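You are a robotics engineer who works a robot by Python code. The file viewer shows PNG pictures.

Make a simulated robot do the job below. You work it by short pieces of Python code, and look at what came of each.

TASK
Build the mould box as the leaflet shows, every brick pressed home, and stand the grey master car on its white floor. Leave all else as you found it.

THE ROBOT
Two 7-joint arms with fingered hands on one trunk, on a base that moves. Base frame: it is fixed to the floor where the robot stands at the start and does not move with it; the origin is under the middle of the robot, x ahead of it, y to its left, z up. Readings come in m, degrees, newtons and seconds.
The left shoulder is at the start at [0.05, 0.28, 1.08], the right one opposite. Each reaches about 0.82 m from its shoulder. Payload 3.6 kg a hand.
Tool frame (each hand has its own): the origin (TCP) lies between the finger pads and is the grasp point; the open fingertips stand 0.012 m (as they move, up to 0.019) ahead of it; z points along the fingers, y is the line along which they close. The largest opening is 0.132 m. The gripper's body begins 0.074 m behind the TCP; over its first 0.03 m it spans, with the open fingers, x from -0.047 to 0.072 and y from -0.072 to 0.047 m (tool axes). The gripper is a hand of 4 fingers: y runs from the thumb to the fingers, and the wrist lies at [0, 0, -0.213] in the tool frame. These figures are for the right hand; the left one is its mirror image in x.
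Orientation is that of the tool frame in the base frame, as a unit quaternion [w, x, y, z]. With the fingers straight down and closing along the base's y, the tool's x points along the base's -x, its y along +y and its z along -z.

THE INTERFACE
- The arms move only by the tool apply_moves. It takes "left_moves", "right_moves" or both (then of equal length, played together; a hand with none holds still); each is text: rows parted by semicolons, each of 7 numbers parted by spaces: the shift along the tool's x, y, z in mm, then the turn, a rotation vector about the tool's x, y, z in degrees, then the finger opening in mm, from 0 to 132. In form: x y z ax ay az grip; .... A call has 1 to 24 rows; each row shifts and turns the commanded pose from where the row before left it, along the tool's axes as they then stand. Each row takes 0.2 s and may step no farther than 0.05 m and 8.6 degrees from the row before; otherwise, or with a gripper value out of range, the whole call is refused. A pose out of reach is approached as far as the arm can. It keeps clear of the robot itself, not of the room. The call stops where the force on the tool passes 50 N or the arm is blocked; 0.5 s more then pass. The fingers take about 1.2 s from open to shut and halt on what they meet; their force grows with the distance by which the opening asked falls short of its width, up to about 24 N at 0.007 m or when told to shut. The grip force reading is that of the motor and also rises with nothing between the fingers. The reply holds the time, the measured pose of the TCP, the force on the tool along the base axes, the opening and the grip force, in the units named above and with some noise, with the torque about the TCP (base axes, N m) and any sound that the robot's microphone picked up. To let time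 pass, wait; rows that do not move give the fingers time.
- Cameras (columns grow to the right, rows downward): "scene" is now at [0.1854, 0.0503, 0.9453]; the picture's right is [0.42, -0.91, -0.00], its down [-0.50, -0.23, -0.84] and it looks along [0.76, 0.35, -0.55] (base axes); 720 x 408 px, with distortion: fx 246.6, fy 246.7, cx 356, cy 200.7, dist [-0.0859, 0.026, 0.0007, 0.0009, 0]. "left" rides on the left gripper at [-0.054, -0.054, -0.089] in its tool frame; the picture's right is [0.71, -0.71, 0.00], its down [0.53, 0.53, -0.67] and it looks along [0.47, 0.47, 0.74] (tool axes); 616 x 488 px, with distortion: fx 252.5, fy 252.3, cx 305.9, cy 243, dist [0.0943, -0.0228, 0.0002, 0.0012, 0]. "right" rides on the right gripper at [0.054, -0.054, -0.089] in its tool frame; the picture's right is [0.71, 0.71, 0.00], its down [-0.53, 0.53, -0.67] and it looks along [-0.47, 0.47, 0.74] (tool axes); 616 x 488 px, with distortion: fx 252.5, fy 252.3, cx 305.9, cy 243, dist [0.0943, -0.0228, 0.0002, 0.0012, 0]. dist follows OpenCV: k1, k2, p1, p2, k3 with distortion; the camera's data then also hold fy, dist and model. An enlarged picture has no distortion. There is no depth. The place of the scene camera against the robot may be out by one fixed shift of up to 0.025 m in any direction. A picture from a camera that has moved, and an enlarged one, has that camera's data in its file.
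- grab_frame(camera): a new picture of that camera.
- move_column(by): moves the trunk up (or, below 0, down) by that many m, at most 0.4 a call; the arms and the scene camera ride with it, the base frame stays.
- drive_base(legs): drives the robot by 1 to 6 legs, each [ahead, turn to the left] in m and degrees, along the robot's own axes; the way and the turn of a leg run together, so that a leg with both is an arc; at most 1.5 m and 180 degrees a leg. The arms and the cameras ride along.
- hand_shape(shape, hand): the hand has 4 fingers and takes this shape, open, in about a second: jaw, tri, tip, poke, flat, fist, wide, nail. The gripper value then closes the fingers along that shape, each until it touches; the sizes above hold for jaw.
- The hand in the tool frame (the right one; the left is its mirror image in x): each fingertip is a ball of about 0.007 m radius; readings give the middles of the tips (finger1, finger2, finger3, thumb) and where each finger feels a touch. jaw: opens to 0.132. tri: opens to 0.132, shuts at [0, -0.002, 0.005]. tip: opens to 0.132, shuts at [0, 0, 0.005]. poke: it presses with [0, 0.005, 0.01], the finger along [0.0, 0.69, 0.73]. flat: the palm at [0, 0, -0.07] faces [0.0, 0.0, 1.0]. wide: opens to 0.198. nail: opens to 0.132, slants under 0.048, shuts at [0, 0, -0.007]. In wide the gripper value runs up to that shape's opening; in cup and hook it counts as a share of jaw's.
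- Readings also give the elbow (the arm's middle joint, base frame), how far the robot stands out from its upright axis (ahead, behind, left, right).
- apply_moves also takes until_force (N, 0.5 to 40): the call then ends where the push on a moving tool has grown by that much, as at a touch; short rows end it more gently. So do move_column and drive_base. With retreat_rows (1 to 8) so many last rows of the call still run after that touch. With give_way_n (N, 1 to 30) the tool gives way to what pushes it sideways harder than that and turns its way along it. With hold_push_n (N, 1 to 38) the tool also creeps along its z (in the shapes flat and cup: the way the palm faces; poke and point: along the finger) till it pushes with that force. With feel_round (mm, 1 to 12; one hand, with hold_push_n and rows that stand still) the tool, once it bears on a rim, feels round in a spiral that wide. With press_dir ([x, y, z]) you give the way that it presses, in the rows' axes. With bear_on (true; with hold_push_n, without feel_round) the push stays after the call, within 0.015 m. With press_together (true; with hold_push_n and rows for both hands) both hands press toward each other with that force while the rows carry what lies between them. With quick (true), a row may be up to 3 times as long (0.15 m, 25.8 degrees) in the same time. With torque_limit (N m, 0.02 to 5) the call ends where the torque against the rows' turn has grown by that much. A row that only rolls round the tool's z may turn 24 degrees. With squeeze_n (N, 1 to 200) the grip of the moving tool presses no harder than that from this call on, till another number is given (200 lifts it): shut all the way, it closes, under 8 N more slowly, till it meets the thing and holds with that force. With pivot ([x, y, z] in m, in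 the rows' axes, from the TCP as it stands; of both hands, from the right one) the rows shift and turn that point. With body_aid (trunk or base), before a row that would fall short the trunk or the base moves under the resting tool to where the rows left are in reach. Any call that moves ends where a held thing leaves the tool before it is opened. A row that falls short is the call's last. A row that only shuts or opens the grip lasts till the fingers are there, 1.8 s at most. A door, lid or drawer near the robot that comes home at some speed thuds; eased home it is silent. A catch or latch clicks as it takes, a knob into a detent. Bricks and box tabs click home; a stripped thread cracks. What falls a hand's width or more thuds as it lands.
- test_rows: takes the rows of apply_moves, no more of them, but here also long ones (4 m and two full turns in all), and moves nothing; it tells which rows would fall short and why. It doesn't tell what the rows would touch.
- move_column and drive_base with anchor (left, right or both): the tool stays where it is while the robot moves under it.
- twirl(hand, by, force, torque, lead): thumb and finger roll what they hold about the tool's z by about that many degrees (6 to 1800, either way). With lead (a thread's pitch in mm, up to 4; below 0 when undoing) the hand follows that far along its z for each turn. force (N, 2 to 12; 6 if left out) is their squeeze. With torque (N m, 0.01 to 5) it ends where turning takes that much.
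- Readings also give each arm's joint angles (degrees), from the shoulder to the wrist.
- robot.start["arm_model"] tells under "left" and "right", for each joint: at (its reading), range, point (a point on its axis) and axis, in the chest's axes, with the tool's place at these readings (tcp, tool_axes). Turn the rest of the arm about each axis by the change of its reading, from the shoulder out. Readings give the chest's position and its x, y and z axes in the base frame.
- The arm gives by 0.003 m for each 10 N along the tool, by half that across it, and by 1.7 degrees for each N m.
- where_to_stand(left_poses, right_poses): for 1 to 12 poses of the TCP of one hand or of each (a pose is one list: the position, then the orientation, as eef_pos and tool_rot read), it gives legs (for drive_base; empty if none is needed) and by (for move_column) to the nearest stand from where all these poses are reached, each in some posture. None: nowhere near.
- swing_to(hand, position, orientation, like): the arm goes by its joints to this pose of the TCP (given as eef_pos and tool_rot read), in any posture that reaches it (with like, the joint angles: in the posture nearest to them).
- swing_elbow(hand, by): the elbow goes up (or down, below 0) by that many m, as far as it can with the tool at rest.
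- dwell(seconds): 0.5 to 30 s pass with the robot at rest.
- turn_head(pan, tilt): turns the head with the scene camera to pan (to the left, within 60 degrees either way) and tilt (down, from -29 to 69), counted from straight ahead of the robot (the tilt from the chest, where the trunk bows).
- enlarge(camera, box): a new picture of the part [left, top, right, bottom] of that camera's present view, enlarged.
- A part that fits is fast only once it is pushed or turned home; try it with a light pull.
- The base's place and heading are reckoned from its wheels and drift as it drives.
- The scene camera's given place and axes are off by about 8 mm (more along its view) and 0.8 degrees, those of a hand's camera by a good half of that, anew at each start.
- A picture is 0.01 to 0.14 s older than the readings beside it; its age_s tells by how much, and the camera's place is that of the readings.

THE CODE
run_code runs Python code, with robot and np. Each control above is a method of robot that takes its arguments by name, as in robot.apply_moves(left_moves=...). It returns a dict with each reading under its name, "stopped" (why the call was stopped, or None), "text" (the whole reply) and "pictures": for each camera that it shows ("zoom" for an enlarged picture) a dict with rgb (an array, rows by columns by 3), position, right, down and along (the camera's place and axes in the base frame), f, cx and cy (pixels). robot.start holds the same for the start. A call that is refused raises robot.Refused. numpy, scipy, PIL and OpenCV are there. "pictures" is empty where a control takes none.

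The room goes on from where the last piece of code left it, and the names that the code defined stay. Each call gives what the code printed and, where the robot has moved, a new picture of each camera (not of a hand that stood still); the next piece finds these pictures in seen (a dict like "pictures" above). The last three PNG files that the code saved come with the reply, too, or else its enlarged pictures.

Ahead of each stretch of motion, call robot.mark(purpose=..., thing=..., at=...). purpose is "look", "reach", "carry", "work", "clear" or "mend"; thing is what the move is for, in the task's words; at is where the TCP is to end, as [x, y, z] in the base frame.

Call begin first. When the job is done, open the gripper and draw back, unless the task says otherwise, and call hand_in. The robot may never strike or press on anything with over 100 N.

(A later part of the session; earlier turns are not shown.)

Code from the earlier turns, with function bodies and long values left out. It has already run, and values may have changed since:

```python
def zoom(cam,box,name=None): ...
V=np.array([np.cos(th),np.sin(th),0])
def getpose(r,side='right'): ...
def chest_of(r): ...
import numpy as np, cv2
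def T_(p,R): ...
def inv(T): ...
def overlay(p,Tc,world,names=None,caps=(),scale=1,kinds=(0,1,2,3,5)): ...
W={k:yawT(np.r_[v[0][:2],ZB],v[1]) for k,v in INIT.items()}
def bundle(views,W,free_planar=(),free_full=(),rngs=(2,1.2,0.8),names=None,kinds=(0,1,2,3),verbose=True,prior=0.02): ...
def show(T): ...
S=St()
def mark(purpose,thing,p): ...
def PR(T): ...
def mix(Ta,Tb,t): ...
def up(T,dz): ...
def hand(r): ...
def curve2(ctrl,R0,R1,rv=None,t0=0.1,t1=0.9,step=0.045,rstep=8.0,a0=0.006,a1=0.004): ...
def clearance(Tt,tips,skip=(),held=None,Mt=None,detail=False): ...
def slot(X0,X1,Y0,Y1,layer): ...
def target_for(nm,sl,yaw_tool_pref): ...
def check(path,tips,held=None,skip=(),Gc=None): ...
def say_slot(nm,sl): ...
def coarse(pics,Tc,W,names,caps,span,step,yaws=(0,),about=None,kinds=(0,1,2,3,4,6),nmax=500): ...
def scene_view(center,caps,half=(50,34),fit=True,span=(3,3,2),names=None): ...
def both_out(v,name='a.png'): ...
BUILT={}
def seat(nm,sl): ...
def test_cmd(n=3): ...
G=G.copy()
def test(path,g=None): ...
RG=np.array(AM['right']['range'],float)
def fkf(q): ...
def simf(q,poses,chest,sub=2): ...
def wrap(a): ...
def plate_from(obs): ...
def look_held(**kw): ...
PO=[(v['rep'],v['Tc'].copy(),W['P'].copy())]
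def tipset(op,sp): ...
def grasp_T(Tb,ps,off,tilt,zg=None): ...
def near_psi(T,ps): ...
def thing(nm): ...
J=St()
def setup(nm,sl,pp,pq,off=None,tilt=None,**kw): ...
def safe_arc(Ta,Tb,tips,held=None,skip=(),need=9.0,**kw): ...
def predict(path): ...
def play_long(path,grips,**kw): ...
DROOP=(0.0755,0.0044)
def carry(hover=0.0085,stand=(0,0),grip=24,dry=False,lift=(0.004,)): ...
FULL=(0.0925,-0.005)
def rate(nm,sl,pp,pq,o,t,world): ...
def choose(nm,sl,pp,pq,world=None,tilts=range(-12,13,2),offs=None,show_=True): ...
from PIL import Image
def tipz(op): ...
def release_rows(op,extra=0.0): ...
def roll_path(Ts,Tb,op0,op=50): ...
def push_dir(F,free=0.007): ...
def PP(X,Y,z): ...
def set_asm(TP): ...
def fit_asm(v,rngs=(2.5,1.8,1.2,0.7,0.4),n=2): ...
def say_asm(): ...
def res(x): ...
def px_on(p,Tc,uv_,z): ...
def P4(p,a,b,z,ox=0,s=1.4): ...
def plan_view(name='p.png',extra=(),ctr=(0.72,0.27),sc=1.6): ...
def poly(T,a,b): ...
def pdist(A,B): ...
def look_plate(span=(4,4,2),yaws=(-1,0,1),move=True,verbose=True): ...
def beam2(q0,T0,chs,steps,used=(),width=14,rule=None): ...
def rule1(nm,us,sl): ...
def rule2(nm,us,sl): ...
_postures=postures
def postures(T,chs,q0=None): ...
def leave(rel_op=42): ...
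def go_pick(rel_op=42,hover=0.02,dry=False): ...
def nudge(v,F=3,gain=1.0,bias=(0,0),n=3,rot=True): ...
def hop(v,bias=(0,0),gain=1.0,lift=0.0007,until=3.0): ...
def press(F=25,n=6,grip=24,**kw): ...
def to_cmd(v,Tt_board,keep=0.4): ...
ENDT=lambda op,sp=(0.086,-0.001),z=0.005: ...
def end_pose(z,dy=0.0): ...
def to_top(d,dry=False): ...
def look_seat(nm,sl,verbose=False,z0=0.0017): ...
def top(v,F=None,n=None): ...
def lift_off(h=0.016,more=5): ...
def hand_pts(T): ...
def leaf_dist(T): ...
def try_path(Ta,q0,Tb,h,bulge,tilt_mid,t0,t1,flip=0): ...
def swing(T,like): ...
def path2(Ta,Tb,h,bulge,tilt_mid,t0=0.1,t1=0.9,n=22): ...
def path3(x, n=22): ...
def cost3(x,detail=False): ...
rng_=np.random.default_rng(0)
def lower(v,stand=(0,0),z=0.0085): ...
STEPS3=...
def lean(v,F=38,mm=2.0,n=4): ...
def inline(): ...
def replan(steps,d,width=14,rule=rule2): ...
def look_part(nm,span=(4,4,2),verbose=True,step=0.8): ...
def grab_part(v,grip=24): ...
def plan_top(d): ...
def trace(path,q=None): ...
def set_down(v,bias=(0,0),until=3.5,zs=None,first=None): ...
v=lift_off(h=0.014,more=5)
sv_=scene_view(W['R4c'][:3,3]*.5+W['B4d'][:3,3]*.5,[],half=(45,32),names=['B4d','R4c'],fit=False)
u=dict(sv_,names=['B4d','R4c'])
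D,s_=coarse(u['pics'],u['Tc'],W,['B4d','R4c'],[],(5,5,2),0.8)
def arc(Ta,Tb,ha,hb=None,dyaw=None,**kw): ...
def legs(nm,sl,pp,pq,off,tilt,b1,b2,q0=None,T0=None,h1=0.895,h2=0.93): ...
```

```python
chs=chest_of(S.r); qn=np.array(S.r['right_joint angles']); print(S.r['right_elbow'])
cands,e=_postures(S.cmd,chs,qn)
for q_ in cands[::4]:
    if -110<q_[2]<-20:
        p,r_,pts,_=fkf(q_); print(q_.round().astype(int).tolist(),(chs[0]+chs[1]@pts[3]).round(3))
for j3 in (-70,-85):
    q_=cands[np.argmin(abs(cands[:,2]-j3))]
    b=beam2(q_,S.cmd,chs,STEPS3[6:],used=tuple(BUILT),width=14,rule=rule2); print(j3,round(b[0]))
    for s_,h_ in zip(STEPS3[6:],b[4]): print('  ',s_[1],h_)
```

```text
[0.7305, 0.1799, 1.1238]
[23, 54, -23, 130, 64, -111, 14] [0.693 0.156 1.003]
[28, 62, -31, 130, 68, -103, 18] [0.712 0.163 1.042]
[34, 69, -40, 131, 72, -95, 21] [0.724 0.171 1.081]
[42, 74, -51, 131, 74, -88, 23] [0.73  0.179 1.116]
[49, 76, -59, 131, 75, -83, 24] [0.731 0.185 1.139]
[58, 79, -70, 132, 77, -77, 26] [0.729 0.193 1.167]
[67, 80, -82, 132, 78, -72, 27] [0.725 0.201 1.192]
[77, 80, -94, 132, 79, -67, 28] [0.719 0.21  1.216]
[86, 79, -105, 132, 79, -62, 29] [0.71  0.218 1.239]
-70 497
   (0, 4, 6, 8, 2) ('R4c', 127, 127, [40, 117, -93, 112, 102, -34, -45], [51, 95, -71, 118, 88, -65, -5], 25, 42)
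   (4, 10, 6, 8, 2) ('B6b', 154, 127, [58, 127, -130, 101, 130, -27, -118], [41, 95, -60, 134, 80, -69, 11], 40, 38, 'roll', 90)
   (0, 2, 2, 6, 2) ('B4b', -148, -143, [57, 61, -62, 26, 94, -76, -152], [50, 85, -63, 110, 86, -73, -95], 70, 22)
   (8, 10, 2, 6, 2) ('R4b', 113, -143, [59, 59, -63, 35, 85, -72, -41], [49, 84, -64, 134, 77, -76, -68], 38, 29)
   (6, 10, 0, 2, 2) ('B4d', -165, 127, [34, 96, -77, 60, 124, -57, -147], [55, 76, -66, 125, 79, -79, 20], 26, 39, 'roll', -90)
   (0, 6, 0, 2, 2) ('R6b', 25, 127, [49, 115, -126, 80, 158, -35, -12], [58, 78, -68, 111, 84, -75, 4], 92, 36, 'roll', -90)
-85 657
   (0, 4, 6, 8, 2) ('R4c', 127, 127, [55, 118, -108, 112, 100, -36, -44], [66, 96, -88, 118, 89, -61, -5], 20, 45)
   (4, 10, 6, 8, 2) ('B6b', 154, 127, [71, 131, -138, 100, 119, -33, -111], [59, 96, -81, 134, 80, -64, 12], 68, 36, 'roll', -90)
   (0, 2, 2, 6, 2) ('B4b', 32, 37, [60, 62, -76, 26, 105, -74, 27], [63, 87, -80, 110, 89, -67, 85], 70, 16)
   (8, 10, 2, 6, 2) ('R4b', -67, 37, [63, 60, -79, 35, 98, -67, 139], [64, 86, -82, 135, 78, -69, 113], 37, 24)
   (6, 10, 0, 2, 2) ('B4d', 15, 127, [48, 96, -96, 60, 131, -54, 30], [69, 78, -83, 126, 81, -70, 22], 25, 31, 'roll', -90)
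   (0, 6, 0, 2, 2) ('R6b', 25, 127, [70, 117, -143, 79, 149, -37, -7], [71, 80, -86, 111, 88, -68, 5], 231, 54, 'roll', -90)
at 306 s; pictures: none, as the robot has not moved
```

```python
Tg=G@grasp_T(W[J.nm],J.pp,J.off,J.tilt); mark('reach',thing(J.nm),Tg[:3,3])
r=robot.swing_elbow(hand='right',by=0.045); S.r=r; print(r['time'],r['right_joint angles'],r['right_eef_pos'],r['stopped'],np.round((test_cmd()-S.cmd[:3,3])*1e3,1))
S.cmd[:3,3]=test_cmd(); S.bulge=0.04
v=go_pick()
if v: v=grab_part(v)
if v: v=carry(hover=0.009)
S.bulge=0
```

```text
307.1 [58.0, 78.6, -71.0, 131.3, 76.8, -76.9, 25.7] [0.5009, 0.3499, 0.881] None [ 0.2 -0.4  0.3]
arc h 0.894 clear 15.1 rows 10 ([37, 117, -91, 112, 103, -34, -45], 'least margin 13 (j4)', 'err 0.8')
t 309.4 pos [0.7859, 0.1833, 0.8544] off [-1.6  1.2 -0.4] F [-0.1, -0.1, 0.4] Tq [0.05, -0.04, 0.0] open 0.0414 grip 0.1 q [39, 121, -90, 114, 104, -37, -46] | []
fit px: {'R4c': (0.34, 310)}
R4c seen off by [0.5 1.1 1.6] yaw -1.43 in tool ([-0.1, -1.8, 42.48], 'yaw -178.72', 'zaxis deg', [-0.2, -0.17])
t 311.5 pos [0.7881, 0.1823, 0.8347] off [0.3 0.9 0.1] F [-0.7, 0.7, 0.2] Tq [0.03, 0.02, -0.01] open 0.029 grip 18.0 q [38, 118, -91, 112, 103, -35, -45] | ['right_touch: [-, [0.0002, 0.0158, 0.0042], -, [0.0, -0.0162, 0.004]]']
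t 311.5 open 0.029 grip 18.0 tips [[89.9, 0.0, -3.5], [-0.5, 19.1, 4.6], [-91.3, -0.5, -6.6], [0.8, -18.5, 4.6]] touch [None, [0.0002, 0.0158, 0.0042], None, [0.0, -0.0162, 0.004]]
fit px: {'R4c': (0.44, 303)}
R4c seen off by [0.6 0.9 1.7] yaw 0.20 in tool ([-0.44, -0.09, 20.75], 'yaw -178.82', 'zaxis deg', [0.33, -0.16])
arc h 0.899 clear 12.4 rows 11 ([51, 94, -72, 116, 87, -65, -7], 'least margin 25 (j2)', 'err 0.7')
t 313.8 pos [0.6374, 0.3558, 0.8863] off [-0.6  0.8 -0.5] F [0.7, 0.1, -0.3] Tq [-0.02, 0.02, -0.04] open 0.0289 grip 18.3 q [56, 96, -74, 118, 90, -66, -7] | ['right_touch: [-, [-0.0001, 0.0168, 0.004], -, [0.0005, -0.0165, 0.0041]]']
t 313.8 open 0.0289 grip 18.3 tips [[75.6, 0.6, 3.0], [-0.5, 19.1, 4.6], [-75.8, 0.6, 4.1], [0.8, -18.5, 4.6]] touch [None, [-0.0001, 0.0168, 0.004], None, [0.0005, -0.0165, 0.0041]]
coarse [0. 0. 1.] 0.735 0.819
fit px: {'R4a': (0.4, 15), 'Y6': (0.34, 492), 'Y4b': (0.45, 70), 'G4b': (0.33, 181), 'P': (0.08, 98), 'G6': (0.39, 217), 'R6a': (0.13, 90), 'R4d': (0.53, 14), 'B6a': (0.66, 15), 'T4b': (0.19, 106), 'T4c': (0.27, 21), 'T4a': (0.19, 91), 'Y4a': (1.03, 71), 'G4a': (0.43, 113), 'B4a': (0.15, 11)}
fit px: {'R4c': (0.37, 697)}
held moved by ([-0.0, 0.1, -0.2], [0.32, 0.38, 0.17])
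vision-cmd ([-0.3, 0.0, -0.8], [-0.05, -0.21, -0.03]) in tool ([-0.42, 0.0, 20.96], 'yaw -178.99', 'zaxis deg', [-0.04, -0.49])
R4c vs slot: mm [-0.19  0.23  7.95] yaw 0.15 tilt [ 0.24 -0.15]
at 314 s; pictures: scene, right, a.png
```

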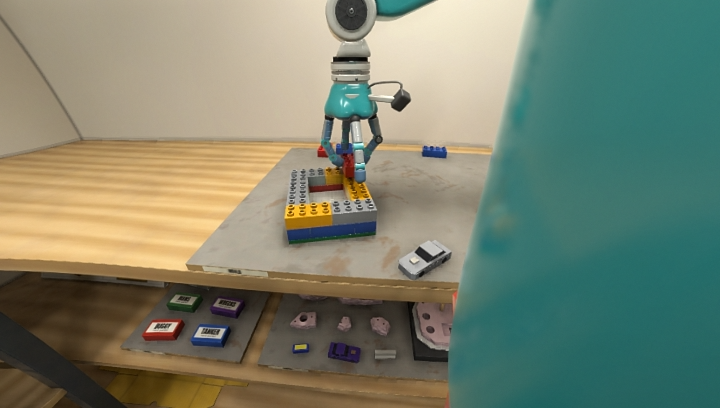

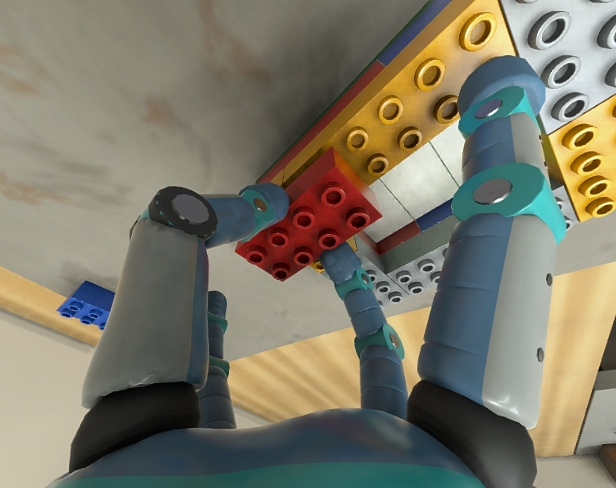

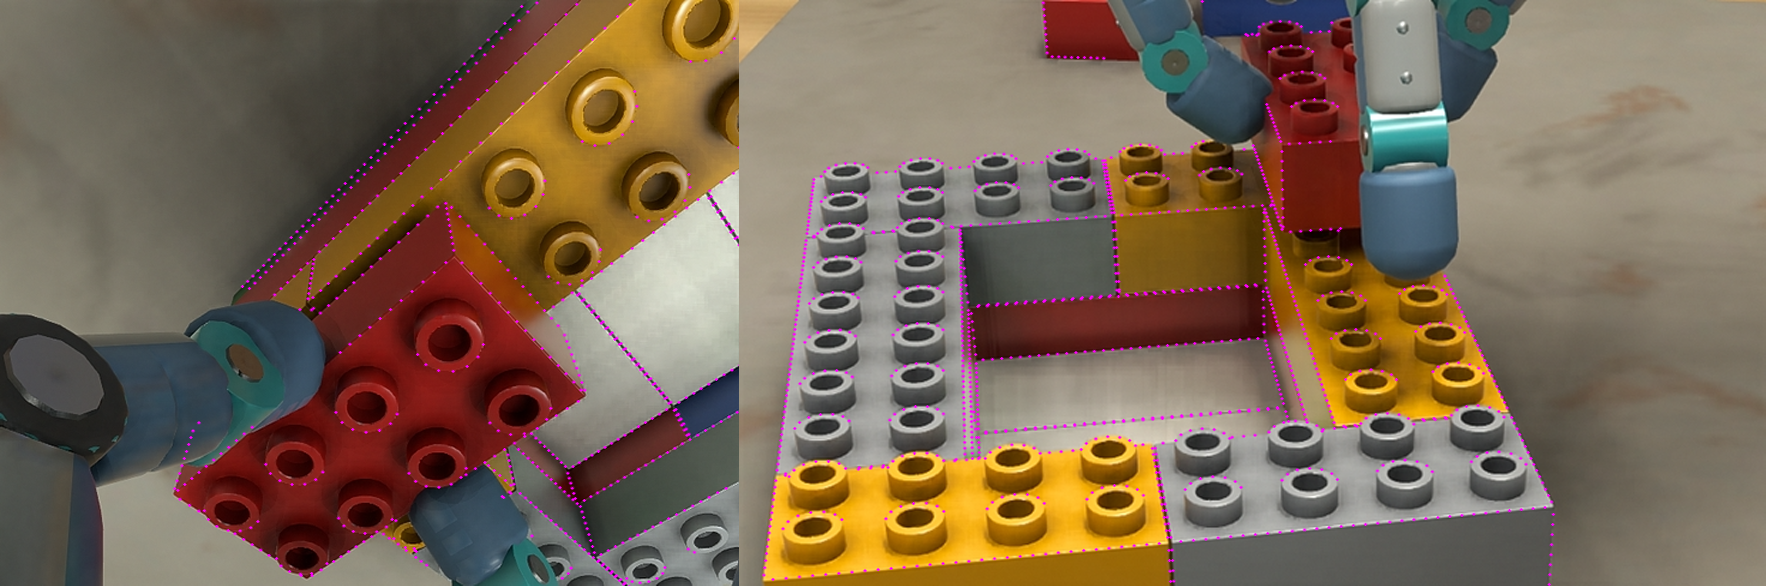

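```python
v=set_down(v)
if inline(): v=press(27,n=7)
both_out(v)
```

```text
t 315.8 pos [0.6377, 0.3562, 0.8822] off [-0.1  0.8  3.6] F [-0.5, -1.1, 3.1] Tq [-0.02, -0.02, 0.04] open 0.029 grip 18.4 q [55, 96, -74, 118, 89, -66, -7] | ['right_touch: [-, [-0.0005, 0.0158, 0.0042], -, [-0.0008, -0.0158, 0.0039]]', "stopped in row 7 (right hand): the force on the tool changed by as much as was asked; the commanded pose now lies on the row's line, as far along as the tool got"]
R4c vs slot: mm [0.01 0.02 3.37] yaw 0.07 tilt [-0.07  0.18]
([-0.44, -0.08, 20.65], 'yaw -179.03', 'zaxis deg', [0.26, -0.15])
t 317.6 pos [0.6376, 0.3555, 0.8725] off [-0.2  0.1 -9.7] F [0.8, 0.3, 22.6] Tq [-0.02, -0.02, -0.06] open 0.0325 grip 24.0 q [54, 95, -74, 117, 88, -64, -6] | ['right_mean force: [0.59, -0.52, 17.94]', 'right_touch: [-, [0.0003, 0.0158, 0.0033], -, [-0.0006, -0.0164, 0.0045]]', 'heard: click']
t 317.6 open 0.0325 grip 24.0 tips [[75.6, 0.6, 3.0], [-0.4, 19.1, 2.7], [-75.2, 0.4, 4.5], [0.8, -18.5, 4.6]] touch [None, [0.0003, 0.0158, 0.0033], None, [-0.0006, -0.0164, 0.0045]]
R4c vs slot: mm [-0.    0.   -0.05] yaw 0.03 tilt [0.05 0.05]
at 318 s; pictures: scene, right, a.png
```

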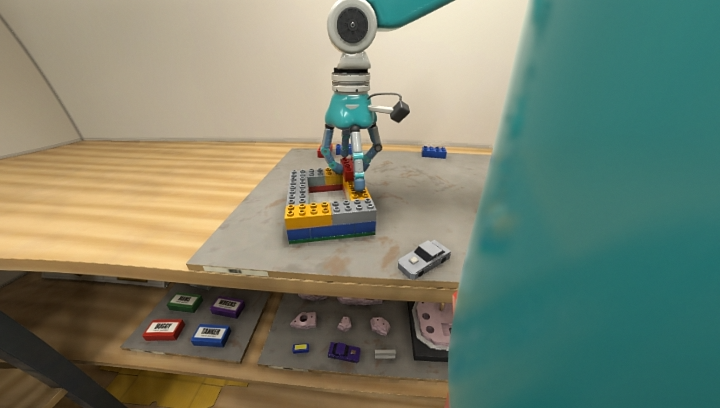

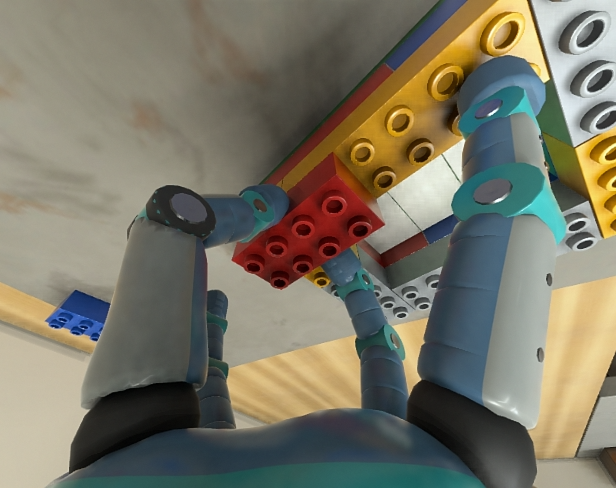

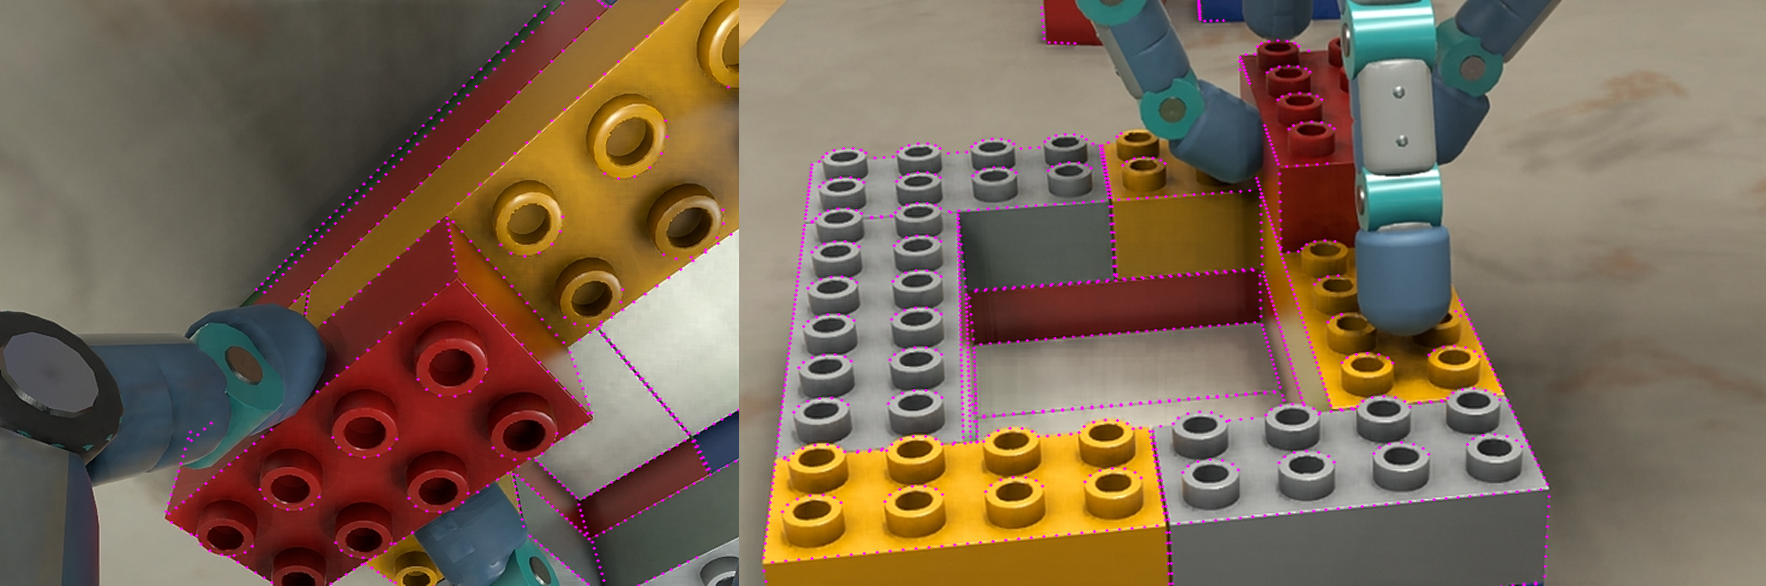

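```python
seat(J.nm,J.sl); plate_from(PO[-2:]); say_asm()
sl=(4,10,6,8,2); P,R=getpose(S.r); T0=up(T_(P,S.cmd[:3,:3]),0.007)
for pp,pq in ((154,127),(334,307),(154,307),(334,127)):
    o,t=choose('B6b',sl,pp,pq,offs=range(-28,29,4))
    for b1,b2 in ((0,0),(0.05,0.05)):
        x=legs('B6b',sl,pp,pq,o,t,b1,b2,T0=T0,h1=0.91); print('   ',b1,b2,{k:v_ for k,v_ in x.items() if k not in('Tq','qe')})
print(leaf_dist(G@grasp_T(W['B6b'],near_psi(W['B6b'],154),0,-10)),leaf_dist(up(G@grasp_T(W['B6b'],near_psi(W['B6b'],154),0,-10),0.08)))
```

```text
plate [586.8 372.6 816. ] yaw 36.3 slopes [0. 0.] corners [(0, 0, 0.0), (0, 8, 0.0), (10, 0, 0.0), (10, 8, 0.0)]
B6b (4, 10, 6, 8, 2) 153 126 off -4 tilt -10 score 12.9 {'pick': (4.3, 'board', 0), 'down': (4.6, 'R4c', 2), 'home': (0.3, 'R4c', 2), 'off': (1.7, 'R4c', 2)}
    0 0 {'q1': [72, 136, -140, 103, 126, -23, -122], 'q2': [16, 84, -29, 138, 65, -86, 15], 'm': 0, 'j': 4, 'e': 10.5, 'n': (13, 14), 'jump': 25}
    0.05 0.05 {'q1': [70, 135, -139, 103, 129, -22, -124], 'q2': [32, 92, -50, 139, 67, -77, 19], 'm': 3, 'j': 4, 'e': 1.5, 'n': (13, 14), 'jump': 19}
B6b (4, 10, 6, 8, 2) -27 306 off 4 tilt 10 score 12.9 {'pick': (4.3, 'board', 0), 'down': (4.6, 'R4c', 0), 'home': (0.3, 'R4c', 0), 'off': (1.7, 'R4c', 0)}
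    0 0 {'q1': [59, 130, -134, 103, 148, -17, 42], 'q2': [122, 128, -140, 136, 74, -72, 169], 'm': 0, 'j': 2, 'e': 115.2, 'n': (23, 14), 'jump': 120}
    0.05 0.05 {'q1': [57, 130, -133, 103, 151, -17, 39], 'q2': [-33, 146, -5, 123, 113, -26, 167], 'm': 1, 'j': 2, 'e': 93.0, 'n': (23, 14), 'jump': 43}
B6b (4, 10, 6, 8, 2) 153 306 off 4 tilt 10 score 12.9 {'pick': (4.3, 'board', 0), 'down': (4.6, 'R4c', 0), 'home': (0.3, 'R4c', 0), 'off': (1.7, 'R4c', 0)}
    0 0 {'q1': [48, 122, -120, 97, 128, -38, -113], 'q2': [53, 95, -74, 139, 66, -70, -158], 'm': 1, 'j': 4, 'e': 0.6, 'n': (13, 24), 'jump': 12}
    0.05 0.05 {'q1': [45, 122, -117, 97, 130, -37, -113], 'q2': [52, 95, -73, 139, 66, -70, -158], 'm': 3, 'j': 4, 'e': 0.6, 'n': (13, 24), 'jump': 11}
B6b (4, 10, 6, 8, 2) -27 126 off -4 tilt -10 score 12.9 {'pick': (4.3, 'board', 0), 'down': (4.6, 'R4c', 2), 'home': (0.3, 'R4c', 2), 'off': (1.7, 'R4c', 2)}
    0 0 {'q1': [40, 121, -113, 97, 132, -36, 65], 'q2': [46, 94, -66, 139, 67, -72, 22], 'm': 1, 'j': 4, 'e': 0.3, 'n': (23, 24), 'jump': 7}
    0.05 0.05 {'q1': [38, 121, -112, 98, 133, -36, 65], 'q2': [46, 94, -66, 139, 67, -72, 22], 'm': 3, 'j': 4, 'e': 0.4, 'n': (23, 24), 'jump': 5}
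0.09460189379226305 0.08521849225937436
at 318 s; pictures: none, as the robot has not moved
```

```python
qn=np.array(S.r['right_joint angles'])
for o,t in ((0.004,-8.5),):
    for b1 in (0,0.05,0.1):
        for b2 in (0.05,0.1,0.15):
            x=legs('B6b',sl,154,127,o,t,b1,b2,T0=T0,h1=0.905,h2=0.912); print(b1,b2,{k:v_ for k,v_ in x.items() if k not in('Tq','qe')})
    print(rate('B6b',sl,near_psi(W['B6b'],154),near_psi(W['P']@slot(*sl),127),o*1e3,t,W))
for i in range(6):
    x=legs('B6b',sl,154,127,0.004,-8.5,0.05,0.12,q0=qn+rng_.normal(0,1.5,7),T0=T0,h1=0.905,h2=0.912); print({k:v_ for k,v_ in x.items() if k not in('Tq','qe')})
```

```text
0 0.05 {'q1': [70, 135, -139, 103, 126, -23, -122], 'q2': [43, 94, -62, 140, 68, -73, 21], 'm': 3, 'j': 4, 'e': 1.5, 'n': (13, 14), 'jump': 19}
0 0.1 {'q1': [70, 135, -139, 103, 126, -23, -122], 'q2': [47, 94, -67, 140, 68, -72, 22], 'm': 3, 'j': 4, 'e': 1.5, 'n': (13, 14), 'jump': 17}
0 0.15 {'q1': [70, 135, -139, 103, 126, -23, -122], 'q2': [51, 95, -72, 140, 68, -70, 22], 'm': 3, 'j': 4, 'e': 1.5, 'n': (13, 15), 'jump': 16}
0.05 0.05 {'q1': [68, 134, -139, 103, 129, -22, -124], 'q2': [36, 93, -55, 139, 68, -75, 20], 'm': 3, 'j': 4, 'e': 1.5, 'n': (13, 14), 'jump': 19}
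0.05 0.1 {'q1': [68, 134, -139, 103, 129, -22, -124], 'q2': [42, 94, -61, 140, 68, -73, 21], 'm': 3, 'j': 4, 'e': 1.4, 'n': (13, 14), 'jump': 17}
0.05 0.15 {'q1': [68, 134, -139, 103, 129, -22, -124], 'q2': [47, 94, -68, 140, 68, -71, 22], 'm': 3, 'j': 4, 'e': 1.4, 'n': (13, 15), 'jump': 15}
0.1 0.05 {'q1': [66, 133, -138, 103, 133, -21, -127], 'q2': [27, 90, -43, 139, 68, -79, 18], 'm': 4, 'j': 4, 'e': 1.7, 'n': (13, 14), 'jump': 21}
0.1 0.1 {'q1': [66, 133, -138, 103, 133, -21, -127], 'q2': [35, 92, -53, 139, 68, -76, 20], 'm': 4, 'j': 4, 'e': 1.4, 'n': (13, 14), 'jump': 18}
0.1 0.15 {'q1': [66, 133, -138, 103, 133, -21, -127], 'q2': [42, 94, -61, 140, 68, -73, 21], 'm': 3, 'j': 4, 'e': 1.3, 'n': (13, 15), 'jump': 16}
(7.14, {'pick': (6.7, 'board', 0), 'down': (1.9, 'R4c', 2), 'home': (-2.5, 'R4c', 2), 'off': (-1.1, 'R4c', 2)})
{'q1': [69, 135, -139, 103, 128, -22, -123], 'q2': [45, 94, -66, 140, 68, -72, 22], 'm': 3, 'j': 4, 'e': 1.4, 'n': (13, 15), 'jump': 16}
{'q1': [68, 134, -139, 103, 129, -22, -124], 'q2': [44, 94, -64, 140, 68, -72, 21], 'm': 3, 'j': 4, 'e': 1.4, 'n': (13, 15), 'jump': 16}
{'q1': [68, 134, -139, 103, 129, -22, -124], 'q2': [44, 94, -64, 140, 68, -72, 21], 'm': 3, 'j': 4, 'e': 1.4, 'n': (13, 15), 'jump': 16}
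{'q1': [68, 134, -138, 103, 130, -22, -124], 'q2': [43, 94, -63, 140, 68, -73, 21], 'm': 3, 'j': 4, 'e': 1.4, 'n': (13, 15), 'jump': 16}
{'q1': [68, 134, -139, 103, 129, -22, -123], 'q2': [45, 94, -65, 140, 68, -72, 21], 'm': 3, 'j': 4, 'e': 1.4, 'n': (13, 15), 'jump': 16}
{'q1': [68, 134, -139, 103, 129, -22, -123], 'q2': [45, 94, -65, 140, 68, -72, 21], 'm': 3, 'j': 4, 'e': 1.4, 'n': (13, 15), 'jump': 16}
at 318 s; pictures: none, as the robot has not moved
```

```python
setup('B6b',sl,154,127,off=0.004,tilt=-9); S.bulge=0.04
v=go_pick(); S.bulge=0
if v:
    u=dict(v,pics=[zoom('right',[0,0,616,420])],names=['R6b'],free=False); old=W['R6b'].copy()
    D,s_=coarse(u['pics'],u['Tc'],W,['R6b'],u['caps'],(4,4,0),0.8); W['R6b']=D@W['R6b']
    bundle([u],W,free_planar=['R6b'],rngs=(1.5,1.0,.6),kinds=(0,1,2,3,4,6)); print(show(inv(old)@W['R6b']))
    print(rate(J.nm,J.slt,J.pp,J.pq,J.off*1e3,J.tilt,W), clearance(grasp_T(W[J.nm],J.pp,J.off,J.tilt),tipset(42,FULL),skip=[J.nm],detail=True))
    Image.fromarray(overlay(v['full'],v['Tc'],W,caps=v['caps'],scale=1.6,kinds=(0,1,2,3))).save('a.png')
```

```text
arc h 0.924 clear 10.4 rows 12 ([71, 136, -140, 103, 126, -23, -122], 'least margin 5 (j2)', 'err 1.3')
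t 321.1 pos [0.8486, 0.0249, 0.8554] off [-0.7 -0.9  0.7] F [0.1, 0.4, -0.4] Tq [-0.02, -0.01, 0.02] open 0.0414 grip 0.1 q [62, 138, -132, 106, 130, -24, -124] | []
fit px: {'B6b': (0.47, 425)}
B6b seen off by [ 0.6  0.  -1.2] yaw -0.31 in tool ([-0.26, -3.05, 43.12], 'yaw 0.28', 'zaxis deg', [-8.75, 0.0])
fit px: {'R6b': (0.26, 233)}
([-0.8, 1.4, 0.0], [0.0, 0.0, -0.05])
(8.4, {'pick': (5.9, 'board', 0), 'down': (2.5, 'R4c', 2), 'home': (-2.1, 'R4c', 2), 'off': (-0.5, 'R4c', 2)}) [(23.4, 'R6b', 2), (268.3, 'car', 1)]
at 321 s; pictures: scene, right, a.png
```

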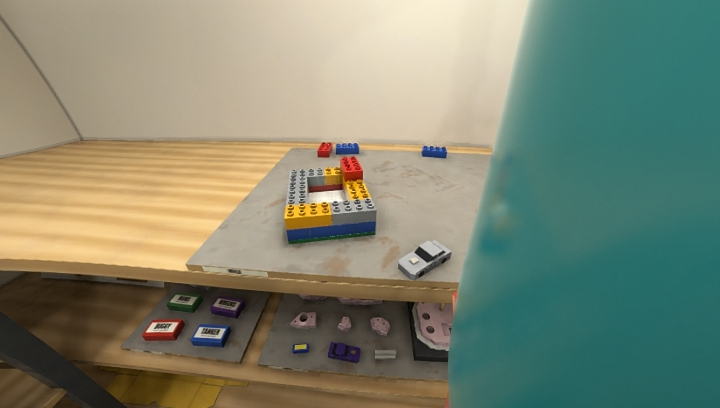

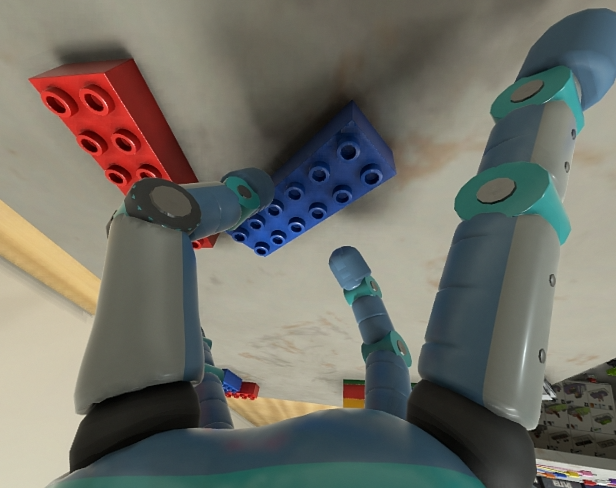

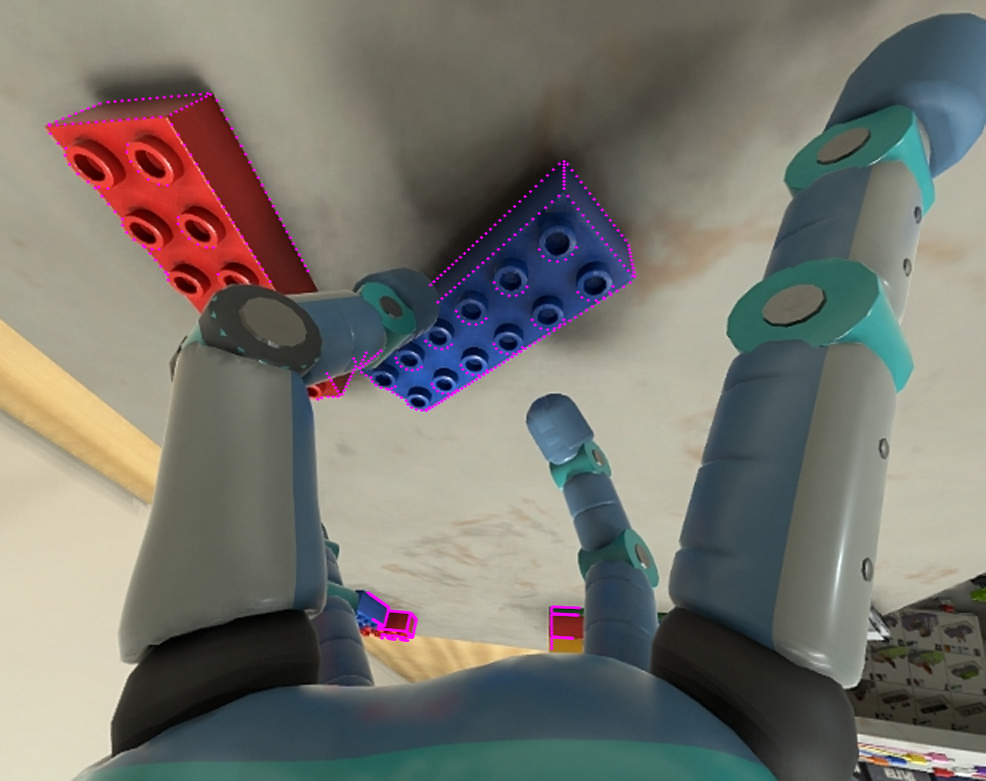

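```python
v=grab_part(v)
def carry(hover=0.0085,stand=(0,0),grip=24,dry=False,lift=(0.004,)):
    Tt=target_for(J.nm,J.sl,J.pq); so=W['P'][:3,:3]@np.r_[stand,0]
    Th=G@up(Tt,hover); Th[:3,3]+=G[:3,:3]@so
    p0=[PR(up(S.cmd,z)) for z in lift]
    path,h,c=safe_arc(up(S.cmd,lift[-1]),Th,tipset(26,DROOP),held=J.nm,a0=0.010,a1=0.004)
    path=p0+path+[PR(Th)]; print('arc h %.3f clear %.1f rows %d'%(h,c,len(path)),predict(path+[PR(up(Th,-0.012))]))
    t=test(path[:24],grip)
    if dry: print(t); return path
    if not t.startswith('every'): print(t); return None
    mark('carry',thing(J.nm),(G@Tt)[:3,3])
    r=play_long(path,grip); hand(r)
    if r['stopped']: return None
    v=look_held(span=(4,4,2),hspan=(1.2,1.2,1.8)); say_slot(J.nm,J.sl); both_out(v); return v
for S.bulge in (0.1,0.15,0.2):
    path=carry(hover=0.009,stand=(-0.006,0),dry=True); qs=trace(path)
```

```text
t 323.2 pos [0.8511, 0.0246, 0.8355] off [-1.5 -1.2  0.5] F [0.3, 0.4, -0.5] Tq [-0.02, 0.03, 0.0] open 0.0301 grip 20.7 q [67, 135, -138, 104, 130, -21, -125] | ['right_touch: [-, [-0.0006, 0.016, 0.0037], -, [0.0004, -0.0145, 0.004]]']
t 323.2 open 0.0301 grip 20.7 tips [[88.3, 0.2, -2.3], [0.0, 20.6, 4.2], [-89.5, 0.0, -3.3], [-0.2, -19.0, 4.1]] touch [None, [-0.0006, 0.016, 0.0037], None, [0.0004, -0.0145, 0.004]]
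fit px: {'B6b': (0.62, 417)}
B6b seen off by [1.  0.7 1.1] yaw -0.56 in tool ([-2.05, 0.65, 22.06], 'yaw 0.81', 'zaxis deg', [-9.07, -0.42])
arc h 0.956 clear 16.0 rows 16 ([25, 88, -41, 141, 66, -82, 20], 'least margin 2 (j4)', 'err 2.2')
every row is in reach
[[67, 135, -137, 104, 131, -22, -126], [64, 137, -133, 105, 130, -24, -125], [59, 141, -123, 108, 128, -29, -121], [51, 142, -112, 112, 126, -32, -111], [44, 142, -101, 116, 123, -32, -98], [38, 141, -90, 121, 118, -32, -82], [32, 139, -79, 126, 111, -33, -66], [28, 137, -69, 130, 105, -35, -49], [25, 133, -58, 133, 98, -40, -32], [23, 127, -49, 136, 91, -48, -16], [23, 116, -40, 139, 85, -60, -1], [25, 101, -36, 141, 79, -75, 11], [27, 92, -38, 142, 73, -82, 18], [26, 90, -39, 142, 70, -83, 19], [26, 89, -40, 142, 68, -82, 20], [26, 89, -40, 142, 68, -82, 20]] 2.2
arc h 0.964 clear 15.7 rows 17 ([31, 90, -49, 141, 66, -79, 21], 'least margin 2 (j4)', 'err 1.5')
every row is in reach
[[67, 135, -137, 104, 131, -22, -126], [64, 137, -133, 105, 130, -24, -125], [59, 140, -124, 107, 129, -29, -122], [53, 141, -113, 109, 127, -33, -113], [48, 140, -103, 111, 125, -35, -102], [43, 139, -93, 115, 121, -36, -89], [39, 137, -83, 118, 115, -38, -75], [35, 134, -74, 121, 109, -40, -59], [33, 131, -65, 125, 103, -44, -44], [32, 126, -57, 129, 97, -50, -29], [32, 120, -50, 133, 91, -57, -14], [33, 111, -46, 136, 85, -66, 0], [34, 101, -45, 140, 79, -75, 13], [34, 94, -46, 142, 73, -79, 19], [33, 92, -48, 142, 70, -79, 21], [32, 91, -48, 142, 68, -79, 21], [32, 91, -48, 142, 68, -79, 21]] 1.5
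arc h 0.972 clear 15.7 rows 18 ([37, 91, -56, 141, 66, -77, 22], 'least margin 2 (j4)', 'err 1.1')
every row is in reach
[[67, 135, -137, 104, 131, -22, -126], [64, 137, -133, 105, 130, -24, -125], [60, 140, -124, 106, 129, -30, -122], [55, 141, -114, 107, 128, -34, -115], [51, 139, -104, 108, 126, -38, -106], [47, 137, -95, 109, 123, -40, -94], [43, 134, -86, 111, 118, -42, -82], [41, 132, -77, 113, 113, -45, -68], [39, 128, -70, 116, 107, -48, -54], [38, 125, -63, 120, 101, -52, -40], [39, 120, -58, 125, 95, -58, -26], [39, 114, -54, 130, 90, -63, -13], [40, 108, -51, 135, 85, -69, 1], [41, 101, -51, 140, 79, -75, 14], [40, 95, -53, 142, 73, -77, 20], [38, 94, -54, 142, 70, -77, 21], [38, 93, -55, 142, 69, -77, 22], [38, 93, -55, 142, 69, -77, 22]] 1.1
at 323 s; pictures: scene, right, 1290_zoom.png
```

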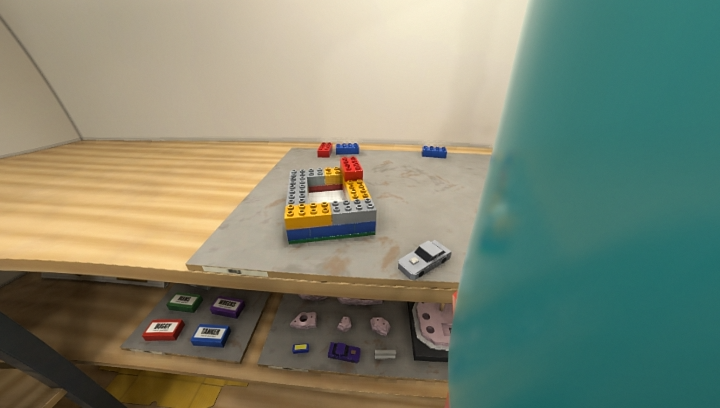

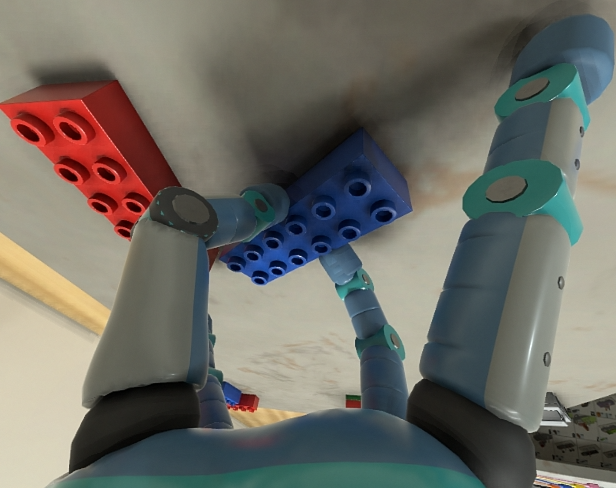

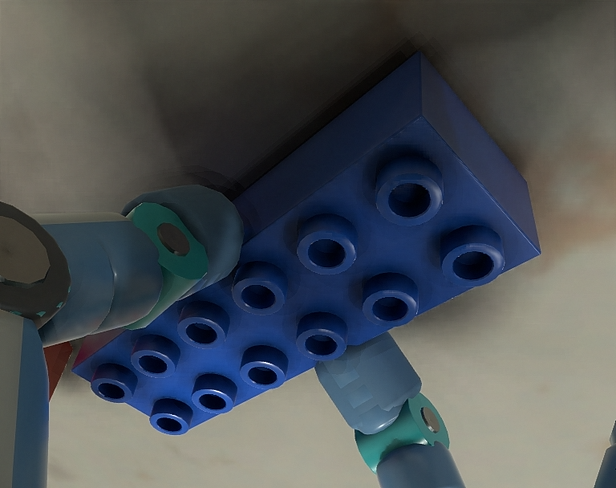

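```python
S.bulge=0
Tt=target_for(J.nm,J.sl,J.pq); Th=G@up(Tt,0.009); Th[:3,3]+=G[:3,:3]@W['P'][:3,:3]@np.array([-0.006,0,0]); Ta=up(S.cmd,0.004)
A,B=Ta[:3,3],Th[:3,3]; py=(G@W['P'])[:3,1]; best=None
for hz,bv,side in [(h_,b_,s_) for h_ in (0.885,0.895) for b_ in (0.1,0.16,0.22) for s_ in (0.05,0.09)]:
    c=[A,np.r_[A[:2],hz],np.r_[(A[:2]*.75+B[:2]*.25)+V[:2]*bv*0.7,hz],np.r_[(A[:2]*.35+B[:2]*.65)+V[:2]*bv,0.90],B-py*side+[0,0,0.016],B+[0,0,0.016],B]
    path=[PR(Ta)]+curve2(c,Ta[:3,:3],Th[:3,:3],t0=0.1,t1=0.7,a0=0.010,a1=0.004)+[PR(Th)]
    fine=[]
    for a,b_ in zip([S.cmd]+[T_(*p) for p in path[:-1]],[T_(*p) for p in path]): fine+=[PR(mix(a,b_,.5)),PR(b_)]
    cs=check(fine,tipset(26,DROOP),J.nm,()); qs,e=simf(S.r['right_joint angles'],path,chest_of(S.r)); m=np.minimum(qs-RG[:,0],RG[:,1]-qs).min(0)
    print(hz,bv,side,len(path),qs[-1].round().astype(int).tolist(),m.round()[1:4],round(e*1e3,1),'clear',min(cs[4:-8]),[c_[0] for c_ in cs[-8:]])
    if (hz,bv,side)==(0.885,0.22,0.09): best=path
```

```text
0.885 0.1 0.05 15 [36, 92, -53, 142, 69, -78, 22] [10. 10.  1.] 2.1 clear (6.1, 'R4c') [0.1, 2.6, 4.3, 6.1, 6.3, 5.0, 5.0, 5.0]
0.885 0.1 0.09 15 [30, 91, -46, 142, 68, -80, 21] [10. 10.  0.] 2.1 clear (7.9, 'R4c') [0.0, 3.9, 5.0, 6.2, 6.4, 5.0, 5.0, 5.0]
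0.885 0.16 0.05 15 [42, 94, -60, 142, 68, -76, 22] [10. 10.  1.] 1.6 clear (7.9, 'R6b') [0.0, 0.6, 3.2, 5.8, 6.2, 5.0, 5.0, 5.0]
0.885 0.16 0.09 15 [42, 94, -60, 142, 68, -76, 22] [10. 10.  1.] 1.6 clear (7.8, 'R6b') [0.0, 2.4, 4.2, 6.0, 6.3, 5.0, 5.0, 5.0]
0.885 0.22 0.05 16 [48, 94, -67, 142, 68, -74, 23] [11. 10.  1.] 1.2 clear (3.5, 'R4c') [0.0, 0.0, 2.8, 5.7, 6.1, 5.0, 5.0, 5.0]
0.885 0.22 0.09 16 [48, 94, -67, 142, 68, -74, 23] [11. 10.  1.] 1.2 clear (3.4, 'R6b') [0.0, 1.8, 3.9, 5.9, 6.2, 5.0, 5.0, 5.0]
0.895 0.1 0.05 15 [35, 92, -51, 142, 69, -78, 21] [10. 10.  1.] 2.0 clear (7.0, 'R4c') [0.3, 2.5, 4.3, 6.1, 6.3, 5.0, 5.0, 5.0]
0.895 0.1 0.09 15 [29, 90, -44, 142, 68, -81, 20] [10. 10.  0.] 2.0 clear (8.8, 'R4c') [0.0, 3.8, 5.0, 6.2, 6.4, 5.0, 5.0, 5.0]
0.895 0.16 0.05 15 [41, 93, -59, 142, 68, -76, 22] [10. 10.  1.] 1.6 clear (8.8, 'R4c') [0.0, 0.4, 3.1, 5.8, 6.2, 5.0, 5.0, 5.0]
0.895 0.16 0.09 15 [41, 93, -58, 142, 68, -76, 22] [10. 10.  1.] 1.6 clear (9.2, 'R6b') [0.0, 2.3, 4.1, 6.0, 6.3, 5.0, 5.0, 5.0]
0.895 0.22 0.05 16 [47, 94, -66, 142, 68, -74, 23] [10. 10.  1.] 1.1 clear (4.2, 'R4c') [0.0, 0.0, 2.7, 5.7, 6.1, 5.0, 5.0, 5.0]
0.895 0.22 0.09 16 [47, 94, -66, 142, 68, -74, 23] [10. 10.  1.] 1.1 clear (5.9, 'R6b') [0.0, 1.7, 3.8, 5.9, 6.2, 5.0, 5.0, 5.0]
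at 323 s; pictures: none, as the robot has not moved
```

```python
S.bulge=0.2
v=carry(hover=0.009,stand=(-0.0055,0)); S.bulge=0; print(S.r['chest position'])
```

```text
arc h 0.972 clear 15.7 rows 18 ([37, 91, -56, 141, 66, -76, 22], 'least margin 2 (j4)', 'err 1.1')
t 327.1 pos [0.5659, 0.302, 0.8864] off [-0.3  2.2 -1.1] F [-0.5, 0.3, -0.7] Tq [0.0, 0.0, -0.03] open 0.0303 grip 20.5 q [38, 92, -55, 142, 68, -77, 22] | ['right_touch: [-, [-0.0001, 0.0162, 0.0044], -, [-0.0001, -0.0159, 0.0038]]']
t 327.1 open 0.0303 grip 20.5 tips [[80.6, -0.4, 2.0], [0.0, 20.6, 4.2], [-75.0, 0.4, 3.6], [-0.2, -19.0, 4.1]] touch [None, [-0.0001, 0.0162, 0.0044], None, [-0.0001, -0.0159, 0.0038]]
coarse [1. 1. 0.] 0.725 0.782
fit px: {'Y4a': (0.44, 410), 'Y6': (0.1, 54), 'G4a': (0.28, 347), 'B4c': (0.26, 51), 'G4b': (0.32, 262), 'B4a': (0.19, 129), 'P': (0.12, 164), 'R4c': (0.38, 96), 'G6': (0.31, 330), 'R6a': (0.12, 14), 'R4d': (0.92, 9), 'T4b': (0.12, 26), 'T4c': (0.15, 27), 'T4a': (0.33, 18), 'Y4b': (0.35, 68)}
fit px: {'B6b': (0.28, 1032)}
held moved by ([0.7, 0.2, 0.3], [0.07, -1.17, 0.52])
vision-cmd ([-1.4, 1.7, -1.8], [0.15, -0.14, 0.06]) in tool ([-1.43, 0.43, 21.64], 'yaw 0.28', 'zaxis deg', [-10.22, -0.36])
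B6b vs slot: mm [-6.13  1.98  7.56] yaw 0.58 tilt [0.96 0.04]
[0.1641, 0.0454, 1.1622]
at 327 s; pictures: scene, right, a.png
```

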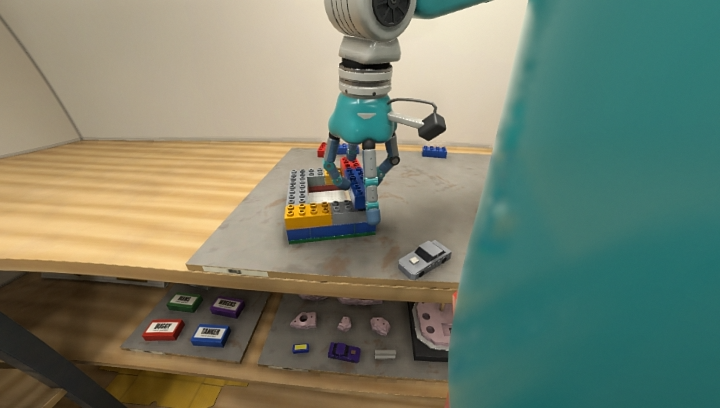

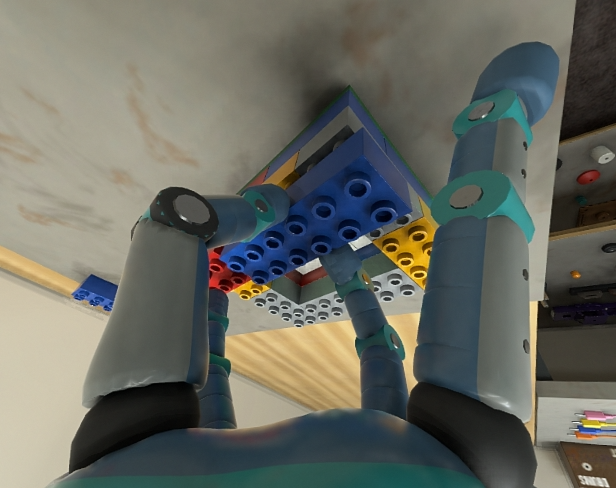

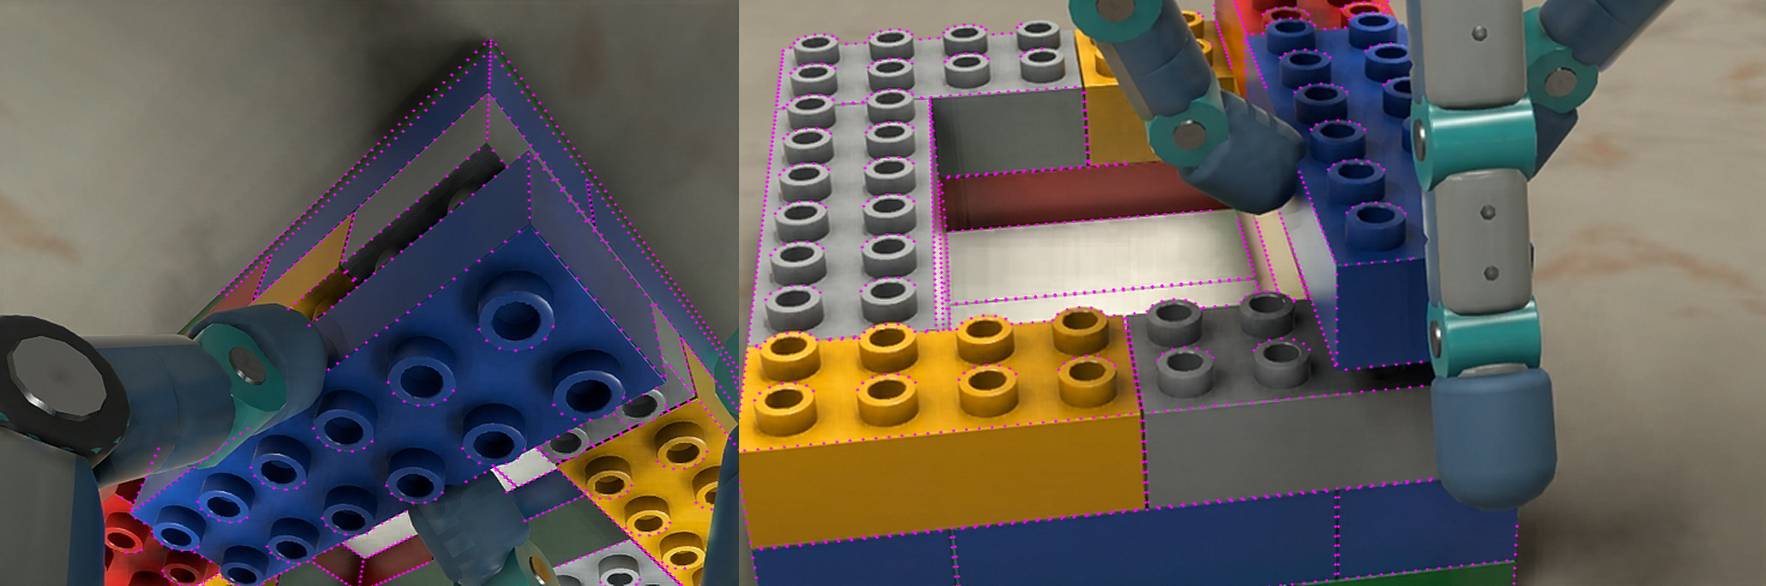

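```python
v=set_down(v,bias=(-0.1,0),first=(-2.5,0.5)); both_out(v); print(inline())
```

```text
t 329.3 pos [0.5702, 0.3039, 0.8826] off [-1.5  0.9  3.4] F [0.8, -0.9, 2.6] Tq [0.01, 0.02, 0.0] open 0.03 grip 20.2 q [38, 92, -56, 141, 67, -77, 22] | ['right_touch: [-, [-0.0009, 0.0158, 0.0043], -, [-0.0001, -0.0152, 0.0038]]', "stopped in row 8 (right hand): the force on the tool changed by as much as was asked; the commanded pose now lies on the row's line, as far along as the tool got"]
B6b vs slot: mm [0.14 0.03 3.59] yaw 0.00 tilt [-0.24  0.33]
([-1.55, 0.42, 21.33], 'yaw 0.37', 'zaxis deg', [-9.93, -0.38])
True
at 329 s; pictures: scene, right, a.png
```

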